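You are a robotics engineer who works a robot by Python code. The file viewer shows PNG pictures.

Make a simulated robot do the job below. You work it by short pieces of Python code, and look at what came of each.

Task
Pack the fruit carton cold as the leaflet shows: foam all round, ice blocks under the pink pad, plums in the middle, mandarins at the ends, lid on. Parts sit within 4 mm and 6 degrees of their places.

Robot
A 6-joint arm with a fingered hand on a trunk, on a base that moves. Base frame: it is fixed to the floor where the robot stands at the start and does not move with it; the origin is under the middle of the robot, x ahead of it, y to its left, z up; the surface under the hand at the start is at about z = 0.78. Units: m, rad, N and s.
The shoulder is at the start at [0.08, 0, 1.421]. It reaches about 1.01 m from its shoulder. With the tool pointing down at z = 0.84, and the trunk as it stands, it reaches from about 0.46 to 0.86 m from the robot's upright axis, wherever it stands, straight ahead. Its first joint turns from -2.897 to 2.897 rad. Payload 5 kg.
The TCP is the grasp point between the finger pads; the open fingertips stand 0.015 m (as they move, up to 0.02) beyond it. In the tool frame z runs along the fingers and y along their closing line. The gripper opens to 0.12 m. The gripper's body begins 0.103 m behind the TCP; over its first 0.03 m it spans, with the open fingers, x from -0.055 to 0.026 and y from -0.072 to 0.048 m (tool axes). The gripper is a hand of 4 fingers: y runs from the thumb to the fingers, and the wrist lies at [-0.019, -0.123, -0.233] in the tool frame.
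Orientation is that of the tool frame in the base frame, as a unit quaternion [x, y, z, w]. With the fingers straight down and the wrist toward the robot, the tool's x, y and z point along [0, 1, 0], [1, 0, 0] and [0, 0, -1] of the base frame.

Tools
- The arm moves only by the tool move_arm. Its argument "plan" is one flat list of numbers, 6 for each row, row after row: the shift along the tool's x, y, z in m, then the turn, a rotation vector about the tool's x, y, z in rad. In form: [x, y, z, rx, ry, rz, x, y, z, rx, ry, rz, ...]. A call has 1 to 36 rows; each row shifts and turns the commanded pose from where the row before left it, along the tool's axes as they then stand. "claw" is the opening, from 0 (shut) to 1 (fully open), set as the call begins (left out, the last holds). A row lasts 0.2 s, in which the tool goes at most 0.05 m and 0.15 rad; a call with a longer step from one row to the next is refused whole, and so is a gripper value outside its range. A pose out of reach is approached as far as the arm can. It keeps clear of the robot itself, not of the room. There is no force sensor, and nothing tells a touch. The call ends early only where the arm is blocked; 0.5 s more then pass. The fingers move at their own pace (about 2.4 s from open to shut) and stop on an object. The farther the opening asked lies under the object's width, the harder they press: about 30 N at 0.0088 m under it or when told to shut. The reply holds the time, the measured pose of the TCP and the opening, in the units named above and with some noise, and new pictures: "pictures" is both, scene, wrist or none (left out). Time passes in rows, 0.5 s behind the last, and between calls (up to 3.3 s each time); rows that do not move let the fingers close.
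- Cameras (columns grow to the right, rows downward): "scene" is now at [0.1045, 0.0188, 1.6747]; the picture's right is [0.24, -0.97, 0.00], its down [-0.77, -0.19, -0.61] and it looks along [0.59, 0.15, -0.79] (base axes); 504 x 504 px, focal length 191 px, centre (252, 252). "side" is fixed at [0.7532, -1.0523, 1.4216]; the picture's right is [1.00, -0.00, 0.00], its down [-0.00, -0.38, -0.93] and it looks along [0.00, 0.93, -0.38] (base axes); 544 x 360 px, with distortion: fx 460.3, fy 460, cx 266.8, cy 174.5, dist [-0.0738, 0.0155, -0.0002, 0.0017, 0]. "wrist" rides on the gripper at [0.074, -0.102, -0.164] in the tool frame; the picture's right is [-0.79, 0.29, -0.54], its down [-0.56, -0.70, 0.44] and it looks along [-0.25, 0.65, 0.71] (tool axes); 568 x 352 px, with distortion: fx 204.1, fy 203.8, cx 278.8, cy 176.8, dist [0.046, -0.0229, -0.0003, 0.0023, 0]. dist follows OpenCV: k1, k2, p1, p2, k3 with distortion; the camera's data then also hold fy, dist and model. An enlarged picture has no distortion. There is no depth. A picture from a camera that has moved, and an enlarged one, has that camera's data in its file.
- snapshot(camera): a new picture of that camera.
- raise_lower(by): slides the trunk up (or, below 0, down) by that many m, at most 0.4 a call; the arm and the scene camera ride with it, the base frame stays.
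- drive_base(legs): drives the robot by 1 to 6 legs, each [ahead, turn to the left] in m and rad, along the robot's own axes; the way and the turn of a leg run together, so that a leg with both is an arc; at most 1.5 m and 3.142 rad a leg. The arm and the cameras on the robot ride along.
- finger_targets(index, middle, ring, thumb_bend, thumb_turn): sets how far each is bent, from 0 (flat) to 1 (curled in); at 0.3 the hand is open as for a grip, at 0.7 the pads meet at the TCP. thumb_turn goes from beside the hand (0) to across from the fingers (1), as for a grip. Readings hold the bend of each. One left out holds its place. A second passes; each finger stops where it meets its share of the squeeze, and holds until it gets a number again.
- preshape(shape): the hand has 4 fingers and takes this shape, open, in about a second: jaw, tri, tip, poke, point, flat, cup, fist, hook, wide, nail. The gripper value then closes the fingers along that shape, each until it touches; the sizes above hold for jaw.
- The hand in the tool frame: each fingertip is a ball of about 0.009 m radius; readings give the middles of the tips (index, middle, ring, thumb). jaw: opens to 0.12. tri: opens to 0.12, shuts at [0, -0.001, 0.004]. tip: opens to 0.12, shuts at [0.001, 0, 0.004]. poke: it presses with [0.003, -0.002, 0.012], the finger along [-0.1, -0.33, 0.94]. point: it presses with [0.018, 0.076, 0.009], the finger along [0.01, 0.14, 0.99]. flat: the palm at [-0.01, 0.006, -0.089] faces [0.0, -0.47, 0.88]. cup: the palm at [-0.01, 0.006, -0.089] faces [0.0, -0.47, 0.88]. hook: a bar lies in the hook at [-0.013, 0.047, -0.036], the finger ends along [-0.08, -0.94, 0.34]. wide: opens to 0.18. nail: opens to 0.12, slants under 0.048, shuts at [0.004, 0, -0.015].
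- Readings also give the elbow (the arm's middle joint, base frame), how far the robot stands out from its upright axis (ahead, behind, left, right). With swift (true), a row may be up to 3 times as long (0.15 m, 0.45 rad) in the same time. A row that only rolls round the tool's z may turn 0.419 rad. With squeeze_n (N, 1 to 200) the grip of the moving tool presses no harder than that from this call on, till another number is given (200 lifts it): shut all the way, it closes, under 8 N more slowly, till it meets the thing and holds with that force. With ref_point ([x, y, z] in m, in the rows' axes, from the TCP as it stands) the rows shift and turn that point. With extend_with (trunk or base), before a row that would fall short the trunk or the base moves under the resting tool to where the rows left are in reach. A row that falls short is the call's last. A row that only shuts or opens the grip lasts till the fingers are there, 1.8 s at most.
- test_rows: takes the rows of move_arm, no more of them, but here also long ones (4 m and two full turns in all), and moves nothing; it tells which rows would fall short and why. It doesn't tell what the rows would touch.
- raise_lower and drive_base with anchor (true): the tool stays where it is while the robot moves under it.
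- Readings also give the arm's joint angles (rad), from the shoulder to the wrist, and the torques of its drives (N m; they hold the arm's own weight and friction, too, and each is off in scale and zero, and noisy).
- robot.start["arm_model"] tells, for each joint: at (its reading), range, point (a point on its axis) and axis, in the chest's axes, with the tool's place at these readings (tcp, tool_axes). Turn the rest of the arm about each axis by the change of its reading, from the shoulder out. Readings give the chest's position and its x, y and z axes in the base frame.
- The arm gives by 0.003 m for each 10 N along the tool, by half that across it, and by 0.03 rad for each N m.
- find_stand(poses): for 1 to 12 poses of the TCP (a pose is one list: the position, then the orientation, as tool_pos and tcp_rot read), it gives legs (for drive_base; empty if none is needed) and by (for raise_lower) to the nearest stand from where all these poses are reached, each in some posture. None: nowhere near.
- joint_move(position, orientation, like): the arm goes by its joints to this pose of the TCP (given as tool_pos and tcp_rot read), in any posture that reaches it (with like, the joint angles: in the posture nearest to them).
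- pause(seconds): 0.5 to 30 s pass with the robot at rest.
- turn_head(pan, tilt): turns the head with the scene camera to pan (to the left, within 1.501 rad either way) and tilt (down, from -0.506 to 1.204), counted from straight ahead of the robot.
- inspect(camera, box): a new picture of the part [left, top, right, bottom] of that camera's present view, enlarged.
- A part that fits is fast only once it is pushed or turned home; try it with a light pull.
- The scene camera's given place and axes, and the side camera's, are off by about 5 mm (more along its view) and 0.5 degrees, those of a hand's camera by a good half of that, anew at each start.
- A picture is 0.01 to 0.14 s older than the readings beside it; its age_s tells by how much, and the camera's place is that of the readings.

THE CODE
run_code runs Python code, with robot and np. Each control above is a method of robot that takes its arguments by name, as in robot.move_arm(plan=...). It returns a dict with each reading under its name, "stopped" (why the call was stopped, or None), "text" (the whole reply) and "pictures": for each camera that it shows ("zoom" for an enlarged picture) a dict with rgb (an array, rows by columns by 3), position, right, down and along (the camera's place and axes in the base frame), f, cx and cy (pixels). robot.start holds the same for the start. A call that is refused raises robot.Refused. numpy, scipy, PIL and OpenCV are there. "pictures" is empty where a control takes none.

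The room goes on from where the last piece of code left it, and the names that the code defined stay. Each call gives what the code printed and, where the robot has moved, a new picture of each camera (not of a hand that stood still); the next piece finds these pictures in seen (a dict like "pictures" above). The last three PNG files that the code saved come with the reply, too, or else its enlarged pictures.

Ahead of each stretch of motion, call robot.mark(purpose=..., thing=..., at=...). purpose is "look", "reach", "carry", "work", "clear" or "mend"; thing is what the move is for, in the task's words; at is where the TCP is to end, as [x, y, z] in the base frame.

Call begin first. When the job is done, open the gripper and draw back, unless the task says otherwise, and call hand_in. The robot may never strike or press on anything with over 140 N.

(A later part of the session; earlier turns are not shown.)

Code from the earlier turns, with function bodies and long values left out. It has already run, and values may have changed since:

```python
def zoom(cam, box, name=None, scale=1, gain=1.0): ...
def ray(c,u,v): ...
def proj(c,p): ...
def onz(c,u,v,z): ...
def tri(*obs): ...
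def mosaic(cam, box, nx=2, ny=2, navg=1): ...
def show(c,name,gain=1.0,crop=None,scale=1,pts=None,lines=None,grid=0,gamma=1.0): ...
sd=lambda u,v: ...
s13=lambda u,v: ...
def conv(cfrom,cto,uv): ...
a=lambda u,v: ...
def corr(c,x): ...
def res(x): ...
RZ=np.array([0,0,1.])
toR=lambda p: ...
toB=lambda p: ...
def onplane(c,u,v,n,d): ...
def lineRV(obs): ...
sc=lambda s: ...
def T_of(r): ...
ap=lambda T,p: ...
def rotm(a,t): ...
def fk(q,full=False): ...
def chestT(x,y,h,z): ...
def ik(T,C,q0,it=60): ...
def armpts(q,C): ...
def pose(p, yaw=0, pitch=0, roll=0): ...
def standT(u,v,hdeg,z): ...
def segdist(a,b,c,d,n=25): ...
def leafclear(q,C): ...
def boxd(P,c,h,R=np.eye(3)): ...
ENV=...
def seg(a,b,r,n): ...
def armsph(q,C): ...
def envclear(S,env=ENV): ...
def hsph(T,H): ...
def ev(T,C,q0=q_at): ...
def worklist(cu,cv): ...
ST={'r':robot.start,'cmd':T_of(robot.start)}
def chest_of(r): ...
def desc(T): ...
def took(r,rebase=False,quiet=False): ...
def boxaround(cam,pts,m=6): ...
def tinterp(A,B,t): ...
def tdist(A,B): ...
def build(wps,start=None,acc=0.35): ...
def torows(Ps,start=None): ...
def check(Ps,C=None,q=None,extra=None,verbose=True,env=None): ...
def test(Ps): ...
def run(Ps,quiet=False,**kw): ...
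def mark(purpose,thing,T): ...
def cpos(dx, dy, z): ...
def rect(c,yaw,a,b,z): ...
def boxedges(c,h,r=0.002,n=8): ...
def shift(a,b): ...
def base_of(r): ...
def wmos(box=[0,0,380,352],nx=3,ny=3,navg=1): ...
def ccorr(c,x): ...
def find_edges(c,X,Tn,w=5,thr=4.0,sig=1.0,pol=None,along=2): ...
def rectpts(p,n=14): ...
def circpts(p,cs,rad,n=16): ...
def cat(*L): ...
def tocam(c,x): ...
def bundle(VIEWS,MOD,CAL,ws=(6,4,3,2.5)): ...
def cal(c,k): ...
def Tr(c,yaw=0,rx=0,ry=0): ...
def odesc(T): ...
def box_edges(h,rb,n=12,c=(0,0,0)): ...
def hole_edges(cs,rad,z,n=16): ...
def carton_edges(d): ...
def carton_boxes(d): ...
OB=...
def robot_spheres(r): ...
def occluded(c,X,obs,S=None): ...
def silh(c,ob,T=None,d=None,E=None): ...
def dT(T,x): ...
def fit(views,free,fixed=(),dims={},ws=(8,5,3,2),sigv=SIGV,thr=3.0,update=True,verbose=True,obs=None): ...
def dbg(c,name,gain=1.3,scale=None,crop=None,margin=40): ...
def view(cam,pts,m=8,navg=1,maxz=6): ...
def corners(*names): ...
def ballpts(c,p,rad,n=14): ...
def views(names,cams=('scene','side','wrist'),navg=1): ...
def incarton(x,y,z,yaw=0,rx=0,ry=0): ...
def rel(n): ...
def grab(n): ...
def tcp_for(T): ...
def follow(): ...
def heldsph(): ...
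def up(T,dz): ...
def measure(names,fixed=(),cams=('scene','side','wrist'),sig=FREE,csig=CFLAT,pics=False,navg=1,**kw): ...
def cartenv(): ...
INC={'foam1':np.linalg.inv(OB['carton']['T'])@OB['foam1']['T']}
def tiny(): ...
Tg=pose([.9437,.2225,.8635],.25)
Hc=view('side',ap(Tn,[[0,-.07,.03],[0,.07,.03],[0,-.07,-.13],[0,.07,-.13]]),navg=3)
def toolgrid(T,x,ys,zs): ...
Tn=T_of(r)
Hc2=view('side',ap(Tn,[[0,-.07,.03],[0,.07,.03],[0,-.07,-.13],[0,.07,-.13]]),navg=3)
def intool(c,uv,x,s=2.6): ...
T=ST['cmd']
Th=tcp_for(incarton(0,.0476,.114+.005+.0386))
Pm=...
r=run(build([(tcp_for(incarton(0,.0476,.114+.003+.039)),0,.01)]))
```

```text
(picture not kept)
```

```python
LONG=[.302,.015,.0787,.0013];END=[.015,.1405,.0787,.0013]
for n in('L1','L2'):OB[n]['d']=list(LONG)
for n in('E1','E2'):OB[n]['d']=list(END)
def relT(n): return np.linalg.inv(OB['carton']['T'])@OB[n]['T']
ZW=.019+.0787/2
r=run(build([(tcp_for(incarton(0,.0476,.145)),0,.005)]));follow()
cs=measure(['L1'],sig=[.002,.002,.003,.02,.03,.02],ws=(6,3,2));grab('L1')
M=relT('L1')
if M[2,3]<.1475 and abs(M[2,0])<.012:
    r=run(build([(tcp_for(incarton(0,.0476,ZW+.012)),.005,.018),(tcp_for(incarton(0,.0476,ZW-.0003)),0,.005)]));follow()
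    cs=measure(['L1'],sig=[.002,.002,.003,.02,.03,.02],ws=(6,3,2),pics=True);grab('L1')
```

```text
t=107.3 stop=None uvz=[ 0.7295 -0.2787  0.9559] yaw=-85.31 pitch=2.64 roll=0.44 err=[ 0.2 -0.9 -0.7] w=0.0088 q=[0.316, 0.389, 0.0, 1.773, -0.565, -1.843, 0.918] trunk=1.4013
  views: [('S', 90, 91, 0.34), ('D', 90, 130, 0.15), ('W', 122, 124, 0.21)]
   L1 c=[ 0.7253 -0.2745  0.9244] yaw=1.50 rx=-0.19 ry=-0.33 sd [0.1 0.3 0.2] [0.12 0.07 0.05] 
   carton c=[ 0.7263 -0.321   0.779 ] yaw=1.38 rx=0.00 ry=-0.00 sd [0.1 0.3 0.2] [0.   0.   0.05] 
   rel L1 xyz(mm)=[  0.2  46.6 145.4] yaw=0.12 rx=-0.19 ry=-0.33
t=108.9 stop=None uvz=[ 0.7301 -0.2763  0.871 ] yaw=-85.32 pitch=2.98 roll=-0.02 err=[0.9 0.6 1.7] w=0.0083 q=[0.312, 0.318, 0.0, 1.614, -0.543, -1.655, 1.04] trunk=1.4013
  views: [('S', 90, 97, 0.27), ('D', 100, 144, 0.34), ('W', 108, 116, 0.24)]
   L1 c=[ 0.7258 -0.2723  0.8378] yaw=1.08 rx=-0.41 ry=-0.01 sd [0.2 0.3 0.3] [0.21 0.09 0.06] 
   carton c=[ 0.7267 -0.321   0.7792] yaw=1.29 rx=0.00 ry=-0.00 sd [0.1 0.3 0.2] [0.   0.   0.05] 
   rel L1 xyz(mm)=[ 0.2 48.6 58.6] yaw=-0.21 rx=-0.41 ry=-0.01
at 109 s; pictures: scene, wrist, side, a.png, b.png, c.png
```

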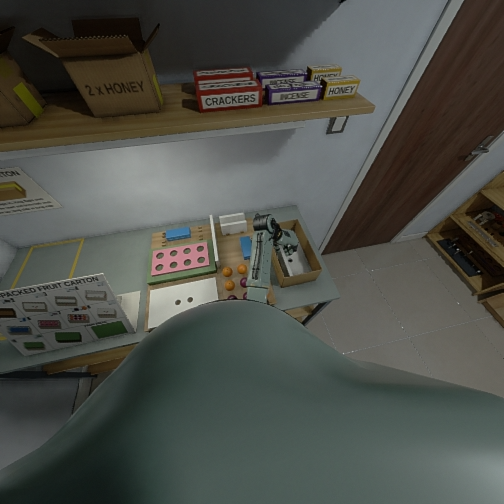

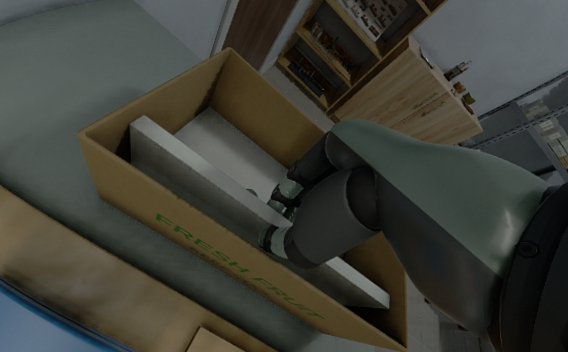

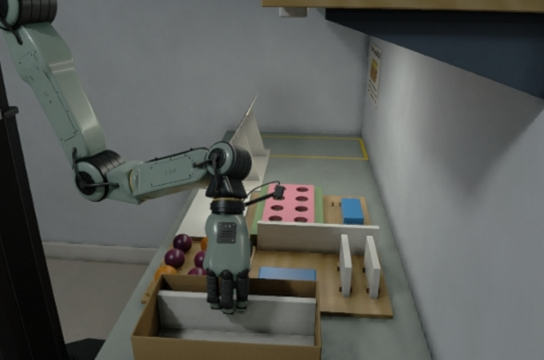

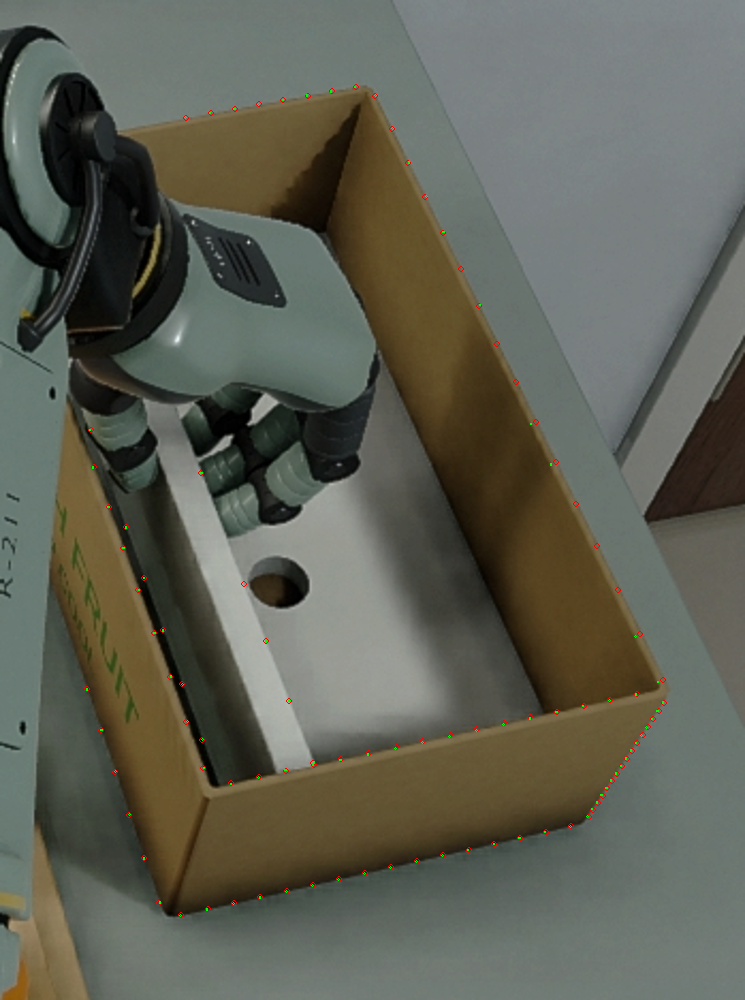

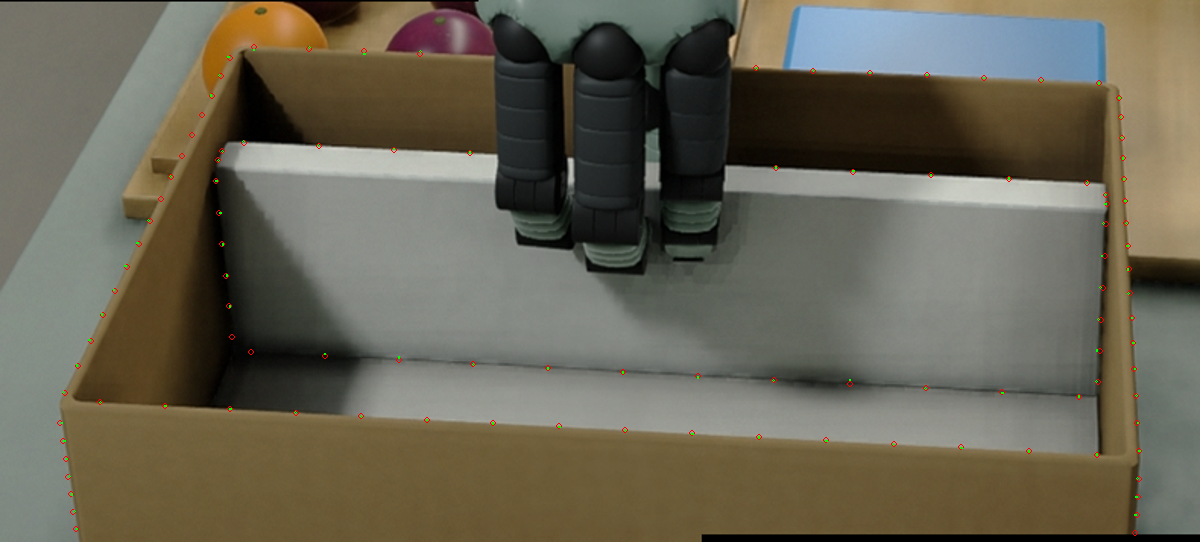

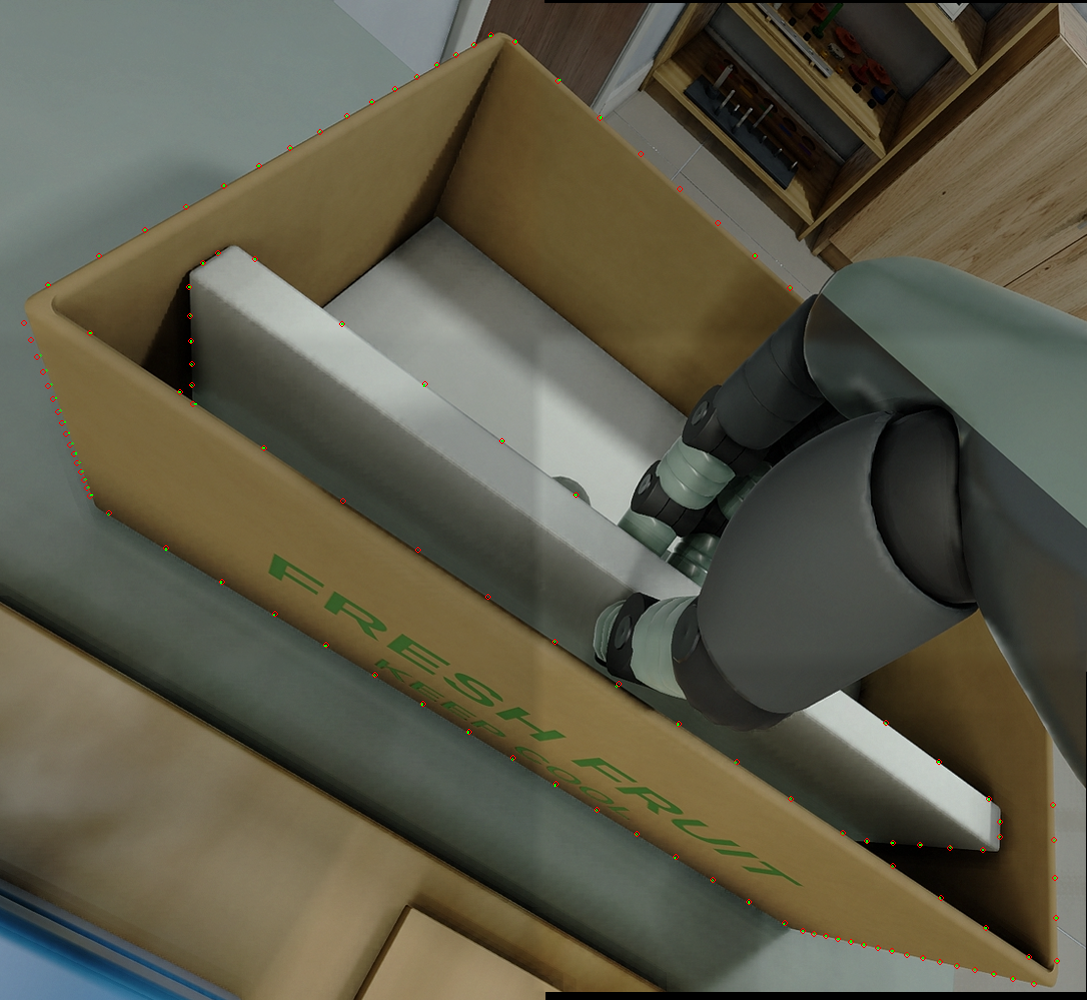

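```python
def cpose(x,y,z,yaw=0,pitch=0,roll=0):
    R0=np.array([[0,1,0],[1,0,0],[0,0,-1.]]).T
    M=np.eye(4);M[:3,:3]=rotm(RZ,np.radians(yaw))@R0@rotm(np.array([1.,0,0]),np.radians(pitch))@rotm(np.array([0,1.,0]),np.radians(roll));M[:3,3]=[x,y,z]
    return OB['carton']['T']@M
def incoords(T): return ap(np.linalg.inv(OB['carton']['T']),T[:3,3])
T=ST['cmd'];print(incoords(T))
mark('clear','long foam wall',up(T,.043))
r=run([T]*3+build([(up(T,.015),.004,.007),(up(T,.043),0,.02)]),claw=0.2);print(r['fingertips'])
cs=measure(['L1'],sig=[.002,.003,.001,.03,.01,.02],ws=(6,3,2));tiny()
```

```text
[0.0036 0.044  0.0901]
t=111.7 stop=None uvz=[ 0.7295 -0.2767  0.9133] yaw=-85.31 pitch=2.75 roll=0.09 err=[0.2 0.2 1. ] w=0.025 q=[0.314, 0.349, 0.0, 1.7, -0.552, -1.754, 0.979] trunk=1.4013
[[0.0073, 0.0213, 0.0045], [-0.0142, 0.0207, 0.0048], [-0.0359, 0.0217, 0.0], [0.001, -0.0216, 0.003]]
  views: [('S', 78, 92, 0.26), ('D', 100, 144, 0.29), ('W', 64, 133, 0.2)]
   L1 c=[ 0.7249 -0.2664  0.838 ] yaw=1.59 rx=0.27 ry=-0.27 sd [0.2 0.3 0.3] [0.24 0.12 0.11] 
   carton c=[ 0.7264 -0.3167  0.7796] yaw=1.44 rx=0.00 ry=-0.00 sd [0.1 0.3 0.2] [0.   0.   0.05] 
   rel L1 xyz(mm)=[-0.2 50.3 58.4] yaw=0.16 rx=0.27 ry=-0.27
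at 112 s; pictures: scene, wrist, side, z.png
```

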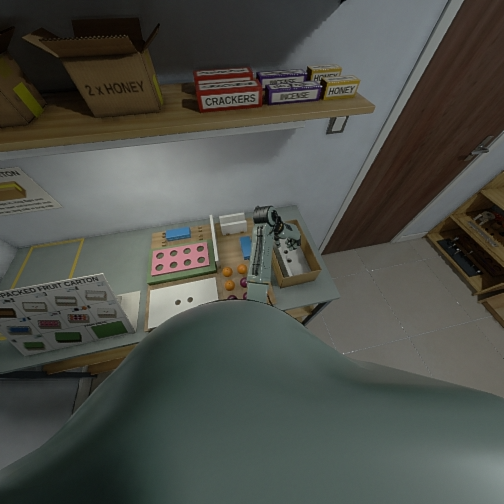

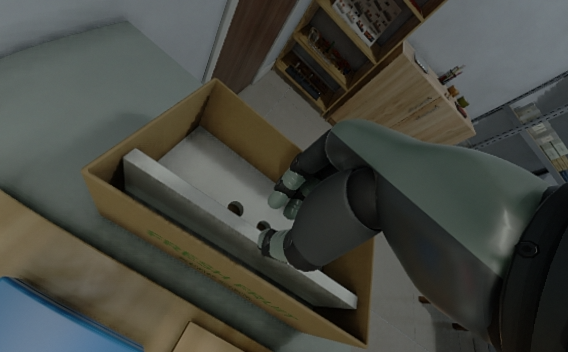

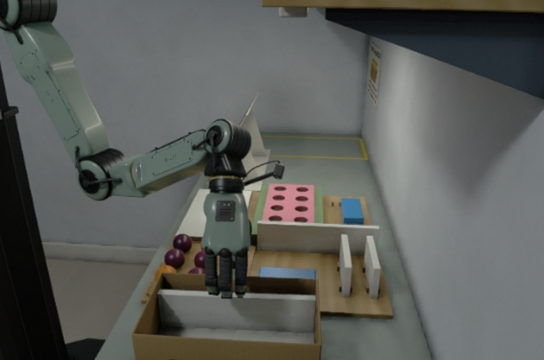

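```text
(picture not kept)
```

```python
cartenv()
Ts=cpose(.012,.0775,.040,-90)
mark('work','long foam wall',Ts)
Pm=build([(cpose(.012,.0775,.136,-90),0,.01)]);Pm=Pm+[Pm[-1]]*max(0,5-len(Pm))
r=run(Pm,claw=0.68,squeeze_n=10);print(r['fingertips'])
if r['fingertips'][0][1]>.047:
    Pm=build([(up(Ts,.015),.005,.025),(Ts,0,.008)]);check(Pm)
    r=run(Pm);print(r['fingertips'])
    r=run([Ts],claw=0.1,squeeze_n=10);print(r['fingertips'])
    r=run([Ts]);print(r['fingertips'])
    OB['L1']['T']=incarton(0,.0795,ZW)
    cs=measure(['L1'],sig=[.002,.004,.002,.05,.01,.02],csig=[.004,.006,.0004,1e-5,1e-5,.03],ws=(12,6,3,2),pics=True)
```

```text
t=113.5 stop=None uvz=[ 0.7371 -0.2373  0.9163] yaw=-88.41 pitch=-0.22 roll=0.24 err=[0.6 1.6 0.7] w=0.0796 q=[0.206, 0.342, 0.0, 1.696, -0.646, -1.799, 1.101] trunk=1.4013
[[0.0078, 0.0487, 0.0052], [-0.0145, 0.0499, 0.0042], [-0.0357, 0.0503, 0.0001], [0.0007, -0.0507, 0.0035]]
rows=6 ikerr=0.0000 elbow=[1.49,1.68] wrist=-1.78 j7=[1.12,1.26] sh=0.29 {'parts': 0.073, 'cw3': 0.013}
t=115.0 stop=None uvz=[ 0.7374 -0.2391  0.8196] yaw=-88.41 pitch=-0.11 roll=0.23 err=[ 0.9 -0.2 -0. ] w=0.0796 q=[0.208, 0.288, 0.0, 1.492, -0.625, -1.59, 1.253] trunk=1.4013
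[[0.0078, 0.0487, 0.0052], [-0.0145, 0.0499, 0.0042], [-0.0357, 0.0503, 0.0001], [0.0007, -0.0507, 0.0035]]
t=120.1 stop=None uvz=[ 0.7373 -0.2398  0.8208] yaw=-88.41 pitch=-0.10 roll=0.35 err=[ 0.9 -0.9  1.2] w=0.0164 q=[0.208, 0.288, 0.0, 1.494, -0.623, -1.59, 1.251] trunk=1.4013
[[0.0082, 0.0143, 0.0042], [-0.0144, 0.0153, 0.004], [-0.0358, 0.0147, 0.0015], [0.0001, -0.019, 0.0029]]
t=120.4 stop=None uvz=[ 0.7373 -0.2398  0.8208] yaw=-88.41 pitch=-0.10 roll=0.35 err=[ 0.9 -0.9  1.2] w=0.0164 q=[0.208, 0.288, 0.0, 1.494, -0.623, -1.59, 1.251] trunk=1.4013
[[0.0082, 0.0143, 0.0042], [-0.0144, 0.0153, 0.004], [-0.0358, 0.0147, 0.0015], [0.0001, -0.019, 0.0029]]
  views: [('S', 103, 111, 0.24), ('D', 97, 142, 0.21), ('W', 59, 71, 0.18)]
   L1 c=[ 0.7243 -0.2407  0.8383] yaw=1.17 rx=-0.36 ry=0.00 sd [0.2 0.4 0.3] [0.4  0.11 0.12] 
   carton c=[ 0.7263 -0.3202  0.7798] yaw=1.11 rx=0.00 ry=-0.00 sd [0.1 0.3 0.2] [0.   0.   0.05] 
   rel L1 xyz(mm)=[-0.5 79.5 58.5] yaw=0.06 rx=-0.36 ry=0.00
at 120 s; pictures: scene, wrist, side, a.png, b.png, c.png
```

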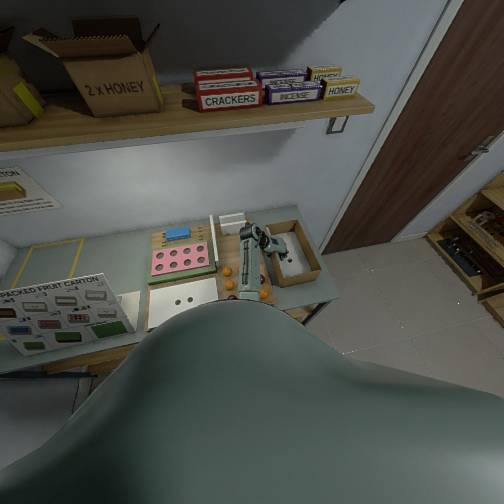

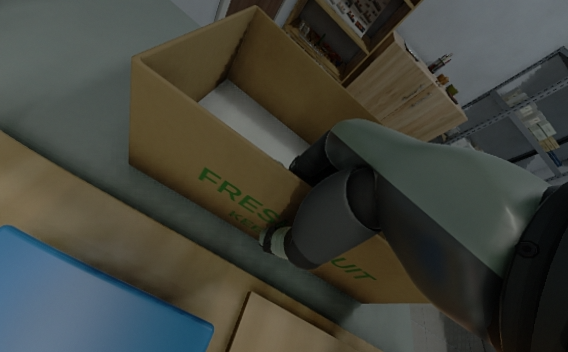

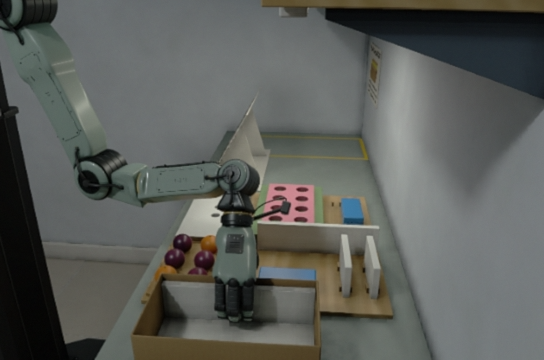

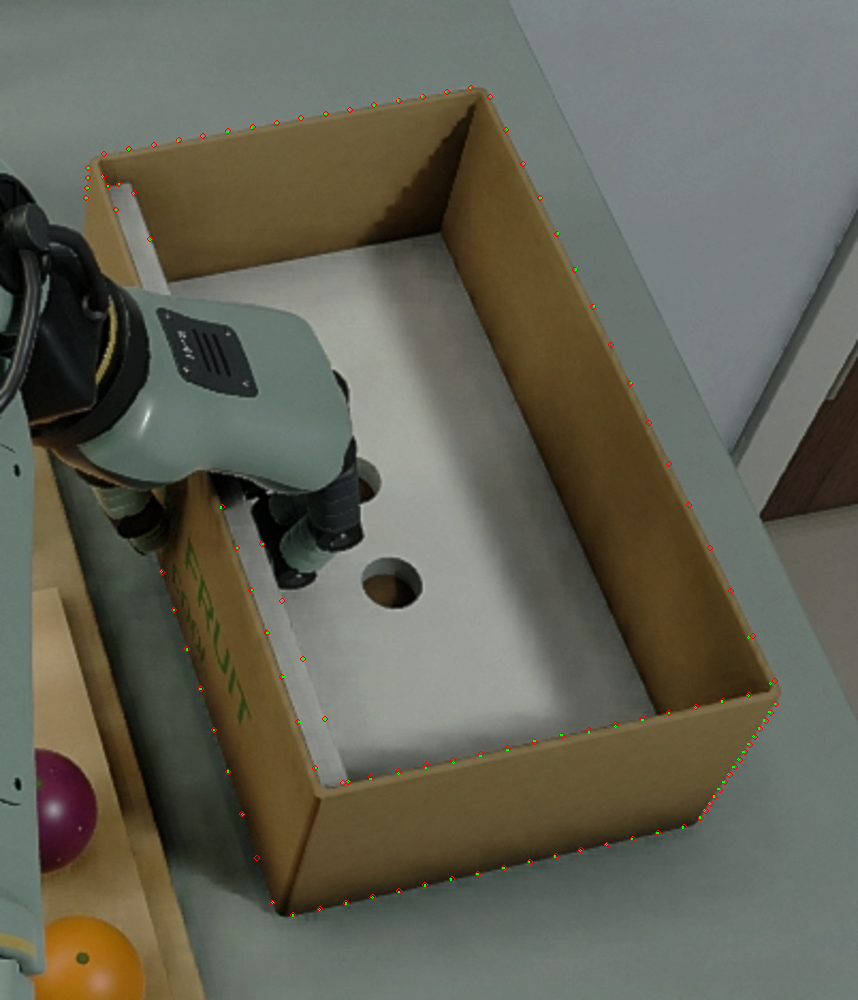

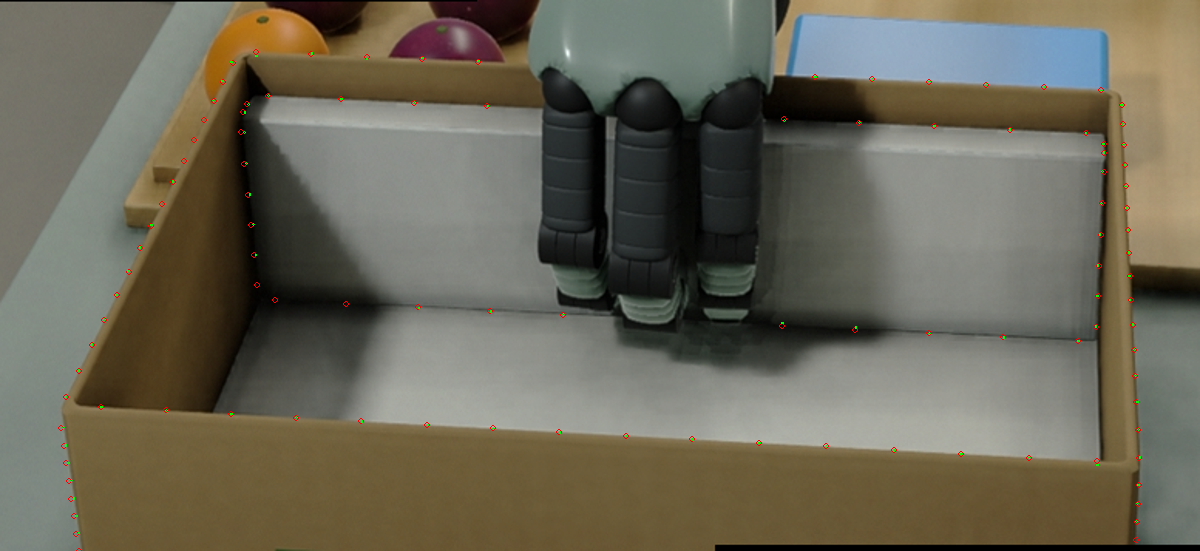

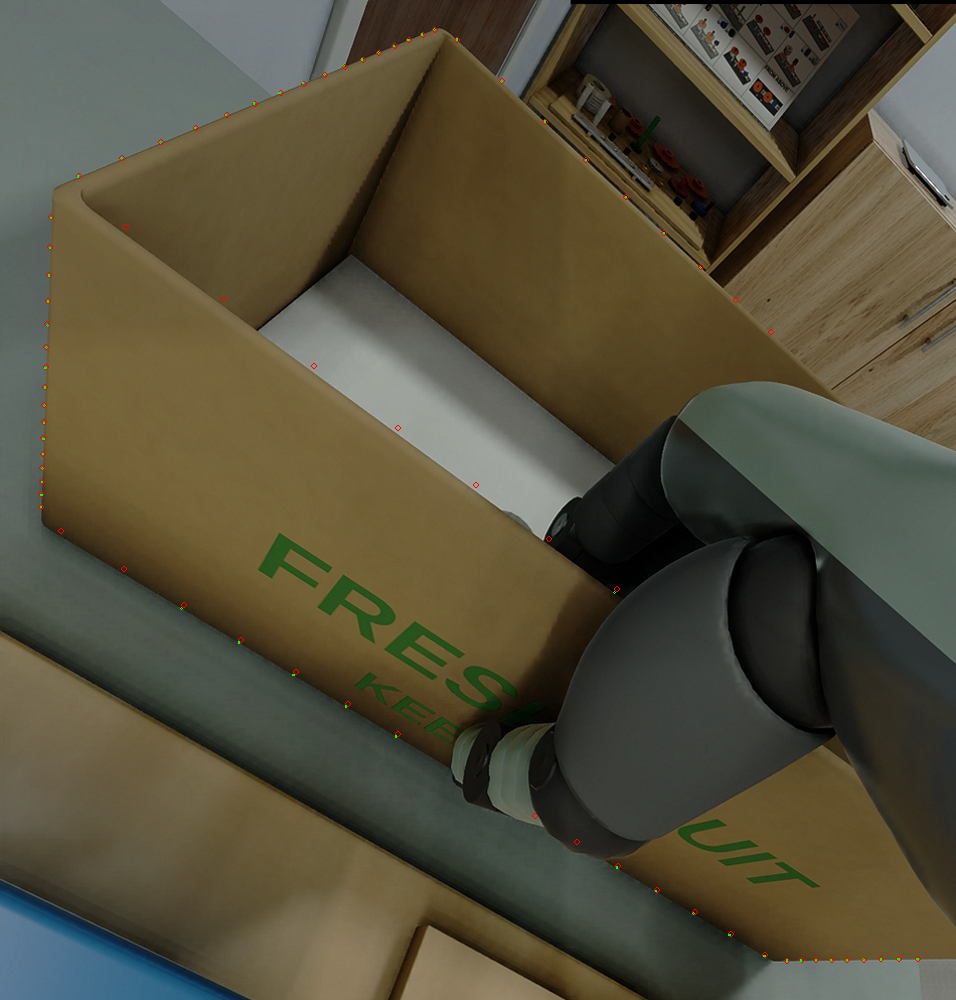

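```python
def keep(n): INC[n]=np.linalg.inv(OB['carton']['T'])@OB[n]['T']
def sync():
    for n,M in INC.items():OB[n]['T']=OB['carton']['T']@M
keep('L1');sync();cartenv()
T=ST['cmd'];Tg=pose([.8876,.0400,.8635],-89.8)
del ENV['L2']
Pm=[T]*2+build([(up(T,.11),.04,.035),(up(Tg,.07),.04,.046),(Tg,0,.02)]);check(Pm);test(Pm)
mark('clear','long foam wall',up(T,.11))
r=run(Pm[:7],claw=0.36,squeeze_n=200) if False else None
mark('reach','second long foam wall',Tg)
r=run(Pm,claw=0.36,squeeze_n=200);print(r['fingertips'])
OB['L2']['T']=Tr([.8826,.0415,.831],.2)
cs=fit(views(['L2']),{'L2':[.002,.002,.001,.01,.01,.01]},fixed=['pad','E1'])
print(toR(ap(T_of(r),r['fingertips'])))
cs=measure(['L1'],cams=('scene','side'),sig=[.002,.003,.001,.03,.01,.02],ws=(6,3,2));keep('L1');tiny()
```

```text
rows=16 ikerr=0.0000 elbow=[0.74,1.70] wrist=-1.93 j7=[1.11,1.80] sh=0.29 {'parts': 0.073, 'cw3': 0.011}
test: every row is in reach
fingertips at the last pose, as now bent (base frame): [[0.895, -0.062, 0.86], [0.873, -0.061, 0.86], [0.851, -0.059, 0.863], [0.89, -0.028, 0.861]]
t=125.3 stop=None uvz=[0.8883 0.0399 0.864 ] yaw=-89.67 pitch=0.10 roll=-0.23 err=[ 0.7 -0.1  0.5] w=0.0431 q=[-0.274, 0.808, 0.0, 0.731, -0.625, -1.698, 1.796] trunk=1.4013
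[[0.008, 0.03, 0.0046], [-0.0147, 0.0299, 0.004], [-0.0359, 0.0309, 0.0007], [0.0003, -0.0314, 0.0029]]
  views: [('S', 50, 116, 0.19), ('D', 111, 148, 0.24), ('W', 51, 188, 0.09)]
   L2 c=[0.8824 0.0412 0.8312] yaw=0.01 rx=-0.02 ry=0.08 sd [0.1 0.1 0.2] [0.15 0.08 0.07] 
[[0.8965 0.0099 0.8593]
 [0.8738 0.0099 0.86  ]
 [0.8526 0.0088 0.8634]
 [0.8885 0.0713 0.8612]]
  views: [('S', 134, 142, 0.24), ('D', 108, 152, 0.18)]
   L1 c=[ 0.7241 -0.2402  0.8378] yaw=1.08 rx=-0.58 ry=-0.07 sd [0.2 0.4 0.3] [0.32 0.12 0.13] 
   carton c=[ 0.726  -0.3199  0.7796] yaw=1.11 rx=0.00 ry=-0.00 sd [0.1 0.3 0.2] [0.   0.   0.05] 
   rel L1 xyz(mm)=[-0.3 79.7 58.3] yaw=-0.03 rx=-0.58 ry=-0.07
at 125 s; pictures: scene, wrist, side, z.png
```

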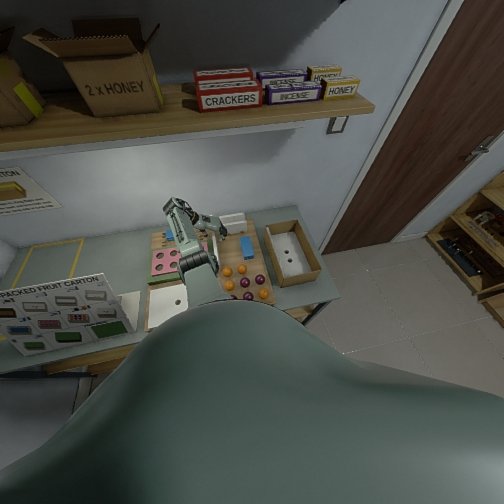

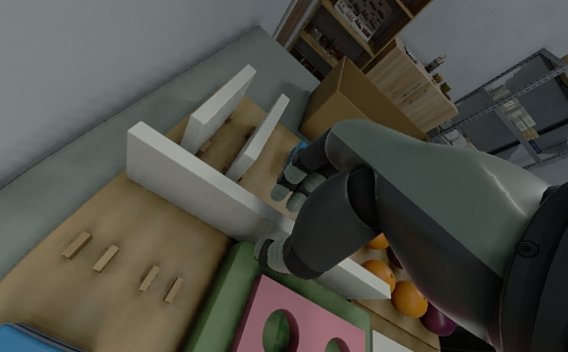

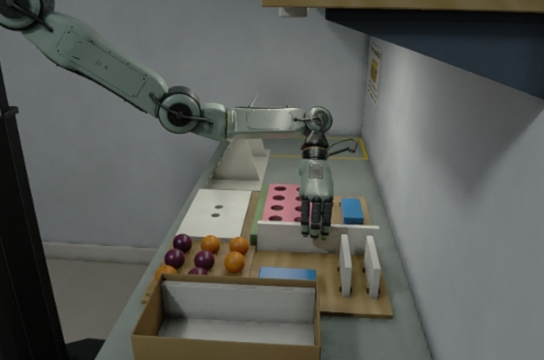

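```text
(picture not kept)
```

```python
r=run([Tg],claw=0.085);print(r['fingertips'])
cs=fit(views(['L2']),{'L2':[.002,.003,.001,.05,.01,.03]},fixed=['pad','E1'])
grab('L2');T=ST['cmd']
YR=-.0300
Th=tcp_for(incarton(0,YR,.114+.005+.0394));print(desc(Th))
Pm=build([(up(T,.105),.045,.03),(up(Th,.018),.03,.046),(Th,0,.015)])
check(Pm,extra=heldsph());test(Pm)
mark('carry','second long foam wall',tcp_for(incarton(0,YR,ZW)))
r=run(Pm);follow();print(r['fingertips'])
cs=measure(['L2'],sig=[.004,.004,.003,.06,.03,.05],ws=(14,8,5,3,2));grab('L2');dbg(cs[2],'c.png')
```

```text
t=126.6 stop=None uvz=[0.8885 0.0398 0.8641] yaw=-89.67 pitch=0.11 roll=-0.12 err=[ 0.9 -0.2  0.6] w=0.016 q=[-0.272, 0.806, 0.0, 0.735, -0.625, -1.7, 1.794] trunk=1.4013
[[0.0086, 0.0151, 0.0038], [-0.0143, 0.0147, 0.0038], [-0.0363, 0.0153, 0.0003], [-0.0002, -0.0151, 0.0014]]
  views: [('S', 47, 114, 0.17), ('D', 113, 148, 0.25), ('W', 49, 189, 0.11)]
   L2 c=[0.8832 0.0401 0.832 ] yaw=-1.58 rx=4.53 ry=-0.13 sd [0.1 0.1 0.1] [0.19 0.08 0.07] 
uvz=[ 0.731  -0.3473  0.9693] yaw=-87.09 pitch=-4.52 roll=-0.27
rows=15 ikerr=0.0000 elbow=[0.78,1.72] wrist=-1.97 j7=[0.87,1.78] sh=0.42 {'wall': 0.056, 'table': 0.02, 'parts': -0.022, 'cw0': 0.003, 'cw1': 0.003, 'cw2': 0.048, 'cw3': 0.016, 'ends': 0.028}
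test: every row is in reach
fingertips at the last pose, as now bent (base frame): [[0.701, -0.432, 0.968], [0.679, -0.431, 0.968], [0.657, -0.43, 0.972], [0.694, -0.402, 0.967]]
t=130.1 stop=None uvz=[ 0.732  -0.3484  0.9679] yaw=-87.37 pitch=-4.59 roll=-0.22 err=[ 1.  -1.1 -1.4] w=0.0121 q=[0.384, 0.431, 0.0, 1.686, -0.654, -1.719, 0.894] trunk=1.4013
[[0.0085, 0.0151, 0.0046], [-0.0157, 0.0144, 0.0048], [-0.0362, 0.0123, 0.0007], [-0.0002, -0.0161, 0.0034]]
  views: [('S', 84, 84, 0.16), ('D', 90, 131, 0.25), ('W', 57, 74, 0.11)]
   L2 c=[ 0.7262 -0.3503  0.9345] yaw=-2.09 rx=-3.75 ry=0.41 sd [0.1 0.3 0.2] [0.12 0.06 0.06] 
   carton c=[ 0.7264 -0.3192  0.779 ] yaw=1.16 rx=0.00 ry=-0.00 sd [0.1 0.3 0.2] [0.   0.   0.06] 
   rel L2 xyz(mm)=[ -0.8 -31.1 155.5] yaw=-3.25 rx=-3.75 ry=0.41
at 130 s; pictures: scene, wrist, side, c.png
```

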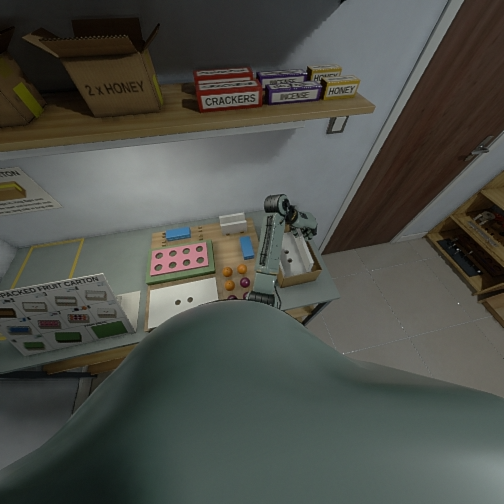

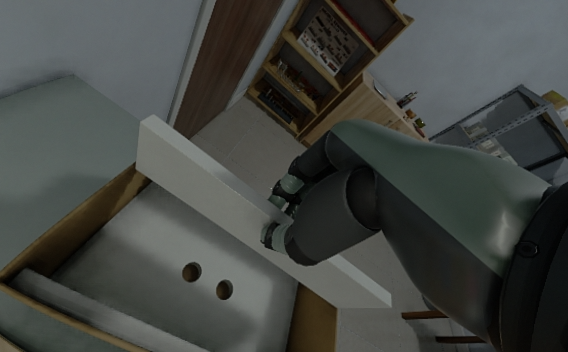

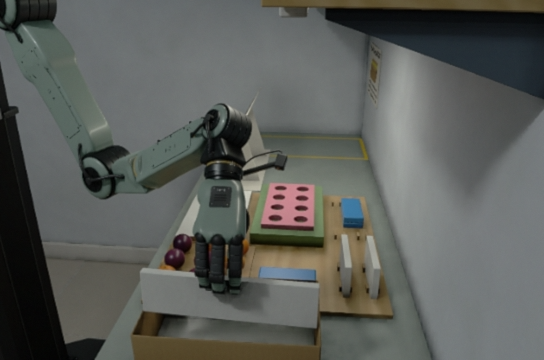

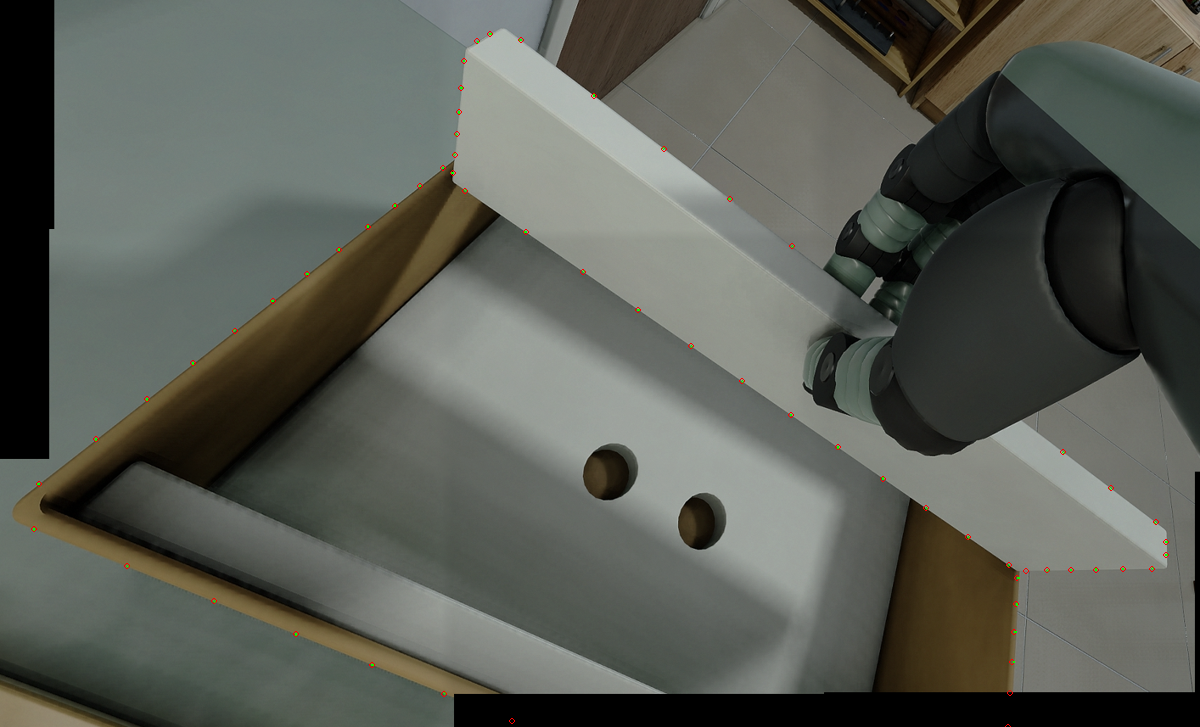

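```python
def wall_in(n,x,y,yaw=0,tol=(.0007,.003)):
    r=run(build([(tcp_for(incarton(x,y,.114+.0035+.0394,yaw)),0,.01)]));follow()
    measure([n],sig=[.002,.002,.002,.02,.02,.02],ws=(5,3,2));grab(n)
    r=run(build([(tcp_for(incarton(x,y,.145,yaw)),0,.005)]));follow()
    measure([n],sig=[.002,.002,.003,.03,.03,.02],ws=(6,3,2));grab(n);M=relT(n)
    if M[2,3]<.1475 and M[2,2]>np.cos(.025):
        r=run(build([(tcp_for(incarton(x,y,ZW+.012,yaw)),.005,.018),(tcp_for(incarton(x,y,ZW-.0005,yaw)),0,.005)]));follow()
        cs=measure([n],sig=[.002,.002,.003,.02,.03,.02],ws=(6,3,2));grab(n);dbg(cs[2],'c.png');dbg(cs[1],'b.png')
    else: print('caught?')
wall_in('L2',0,-.029)
```

```text
t=131.4 stop=None uvz=[ 0.732  -0.3465  0.9703] yaw=-84.06 pitch=-1.15 roll=0.57 err=[ 0.6  0.7 -0.6] w=0.012 q=[0.419, 0.435, 0.0, 1.717, -0.564, -1.731, 0.826] trunk=1.4013
  views: [('S', 78, 78, 0.11), ('D', 83, 122, 0.17), ('W', 57, 72, 0.11)]
   L2 c=[ 0.7266 -0.3478  0.9379] yaw=1.11 rx=-0.32 ry=-0.46 sd [0.1 0.3 0.2] [0.13 0.06 0.06] 
   carton c=[ 0.7264 -0.319   0.7788] yaw=1.17 rx=0.00 ry=-0.00 sd [0.1 0.3 0.2] [0.   0.   0.06] 
   rel L2 xyz(mm)=[ -0.4 -28.8 159.1] yaw=-0.06 rx=-0.32 ry=-0.46
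t=132.5 stop=None uvz=[ 0.7324 -0.3476  0.9581] yaw=-84.06 pitch=-0.57 roll=0.34 err=[ 0.3 -0.   1.3] w=0.012 q=[0.422, 0.428, 0.0, 1.691, -0.555, -1.712, 0.838] trunk=1.4013
  views: [('S', 77, 77, 0.15), ('D', 94, 134, 0.17), ('W', 65, 80, 0.16)]
   L2 c=[ 0.7257 -0.3478  0.9247] yaw=0.80 rx=0.41 ry=-0.05 sd [0.1 0.2 0.2] [0.13 0.06 0.06] 
   carton c=[ 0.7264 -0.3189  0.7787] yaw=1.14 rx=0.00 ry=-0.00 sd [0.1 0.2 0.2] [0.   0.   0.06] 
   rel L2 xyz(mm)=[ -1.2 -28.9 145.9] yaw=-0.34 rx=0.41 ry=-0.05
t=134.4 stop=None uvz=[ 0.7349 -0.347   0.8699] yaw=-83.37 pitch=-0.92 roll=0.11 err=[1.5 0.3 1.2] w=0.0115 q=[0.415, 0.361, 0.0, 1.524, -0.557, -1.511, 0.955] trunk=1.4014
  views: [('S', 82, 82, 0.36), ('D', 81, 126, 0.32), ('W', 66, 87, 0.07)]
   L2 c=[ 0.7278 -0.3466  0.8376] yaw=0.56 rx=0.22 ry=-0.09 sd [0.2 0.3 0.3] [0.16 0.09 0.08] 
   carton c=[ 0.7286 -0.3193  0.7789] yaw=1.26 rx=0.00 ry=-0.00 sd [0.1 0.3 0.2] [0.   0.   0.06] 
   rel L2 xyz(mm)=[ -1.4 -27.3  58.7] yaw=-0.70 rx=0.22 ry=-0.09
at 134 s; pictures: scene, wrist, side, c.png, b.png
```

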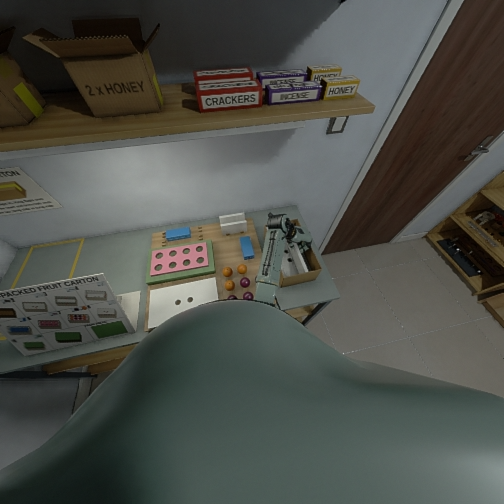

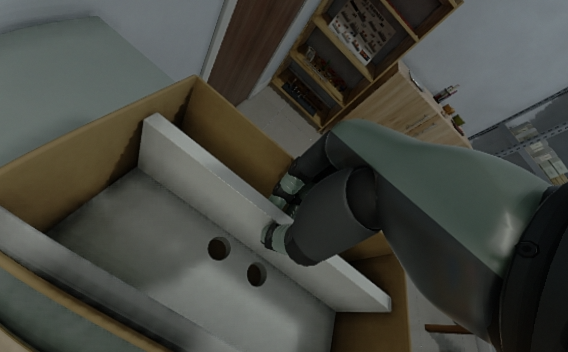

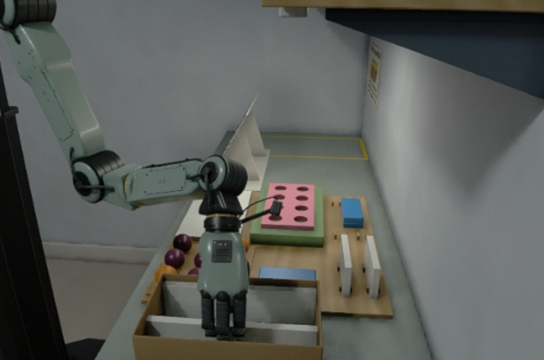

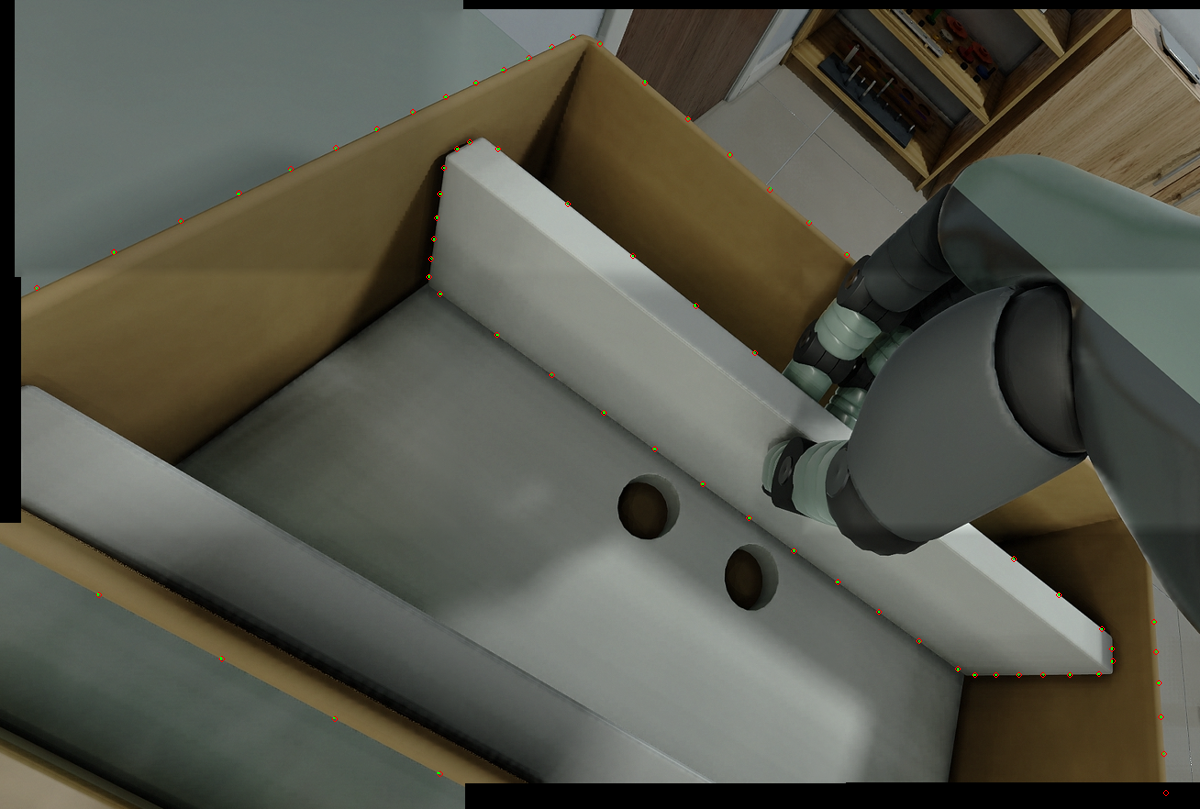

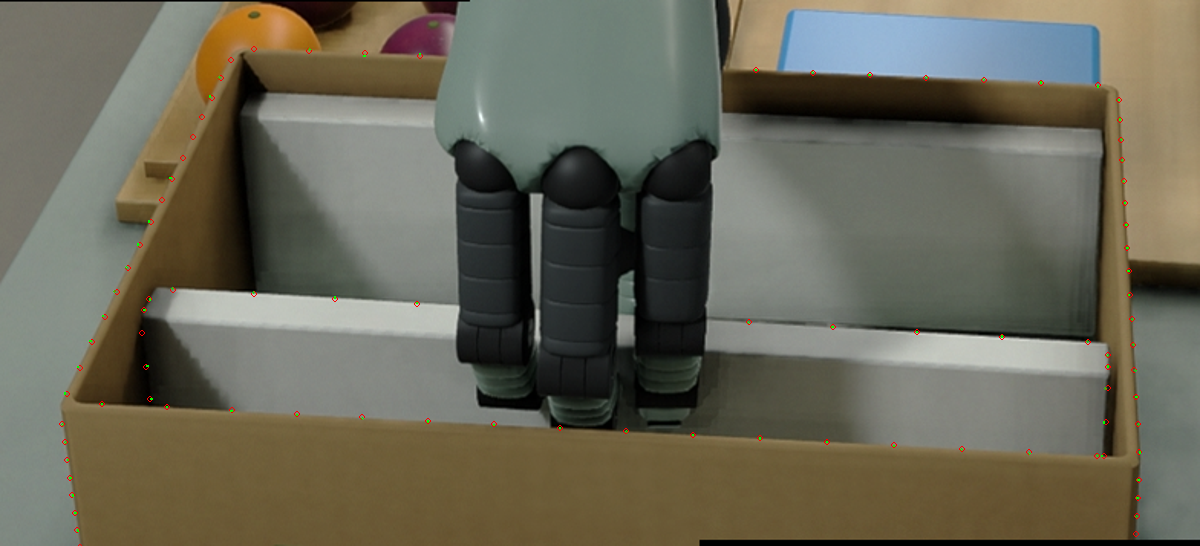

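```python
sync();cartenv();T=ST['cmd']
mark('clear','second long foam wall',up(T,.046))
r=run([T]*2+build([(up(T,.015),.004,.007),(up(T,.046),0,.02)]),claw=0.19)
cs=measure(['L2'],sig=[.002,.003,.001,.03,.01,.02],ws=(6,3,2));sync();cartenv()
def tipat(x,y,z,yaw,pitch,tip,roll=0):
    T=cpose(0,0,0,yaw,pitch,roll);T[:3,3]=ap(OB['carton']['T'],[x,y,z])-T[:3,:3]@np.array(tip);return T
TH105=[0,-.0625,.0025]
M=relT('L2');y0=M[1,3]+.0075+.0102+.005;x0=M[0,3]
Ta=tipat(x0,y0,.125,-90,-21,TH105);Tb=tipat(x0,y0,.0355,-90,-21,TH105);Tc=tipat(x0,-.072+.0102-.002,.0355,-90,-21,TH105)
P1=build([(Ta,0,.02)]);P1+=[Ta]*max(0,7-len(P1));check(P1+[Tb,Tc])
mark('work','second long foam wall',Tc)
r=run(P1,claw=0.875);print(r['fingertips'])
r=run(build([(up(Tb,.015),.005,.025),(Tb,0,.008)]));print(r['fingertips'],ap(np.linalg.inv(OB['carton']['T'])@T_of(r),r['fingertips']))
cs=measure(['L2'],sig=[.002,.003,.001,.03,.01,.02],ws=(6,3,2),pics=True)
```

```text
t=137.1 stop=None uvz=[ 0.7346 -0.3459  0.9156] yaw=-83.48 pitch=-0.92 roll=0.11 err=[1.2 1.5 0.9] w=0.0231 q=[0.417, 0.389, 0.0, 1.618, -0.555, -1.614, 0.89] trunk=1.4013
  views: [('S', 73, 73, 0.1), ('D', 82, 126, 0.23), ('W', 76, 91, 0.09)]
   L2 c=[ 0.7274 -0.3466  0.8383] yaw=0.49 rx=0.01 ry=0.03 sd [0.2 0.3 0.3] [0.15 0.09 0.07] 
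   carton c=[ 0.7286 -0.3192  0.7787] yaw=1.30 rx=0.00 ry=-0.00 sd [0.1 0.3 0.2] [0.   0.   0.05] 
   rel L2 xyz(mm)=[ -1.9 -27.4  59.6] yaw=-0.81 rx=0.01 ry=0.03
rows=9 ikerr=0.0000 elbow=[1.23,1.62] wrist=-1.60 j7=[0.90,1.30] sh=0.31 {'cw1': 0.074, 'cw2': 0.025, 'cw3': 0.033}
t=139.1 stop=None uvz=[ 0.7289 -0.3807  0.9293] yaw=-88.83 pitch=-21.00 roll=0.01 err=[0.8 0.7 0.9] w=0.1048 q=[0.34, 0.335, 0.0, 1.569, -0.92, -1.45, 1.089] trunk=1.4013
[[0.008, 0.0628, 0.005], [-0.0135, 0.0608, 0.0048], [-0.036, 0.0624, 0.0001], [0.0008, -0.0628, 0.0037]]
t=140.6 stop=None uvz=[ 0.7285 -0.38    0.8403] yaw=-88.86 pitch=-21.00 roll=0.13 err=[0.3 1.3 1.4] w=0.1048 q=[0.34, 0.312, 0.0, 1.339, -0.962, -1.3, 1.299] trunk=1.4014
[[0.008, 0.0628, 0.005], [-0.0135, 0.0608, 0.0048], [-0.036, 0.0624, 0.0001], [0.0008, -0.0628, 0.0037]] [[ 0.0063 -0.1212  0.0794]
 [-0.0152 -0.1193  0.0789]
 [-0.0377 -0.119   0.0838]
 [-0.0006 -0.0035  0.0356]]
  views: [('S', 99, 106, 0.17), ('D', 75, 122, 0.34), ('W', 47, 69, 0.07)]
   L2 c=[ 0.728  -0.3462  0.8377] yaw=0.59 rx=-0.01 ry=0.05 sd [0.2 0.3 0.3] [0.19 0.08 0.07] 
   carton c=[ 0.7285 -0.3195  0.7791] yaw=1.30 rx=0.00 ry=-0.00 sd [0.1 0.3 0.2] [0.   0.   0.06] 
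   rel L2 xyz(mm)=[ -1.1 -26.6  58.6] yaw=-0.71 rx=-0.01 ry=0.05
at 141 s; pictures: scene, wrist, side, a.png, b.png, c.png
```

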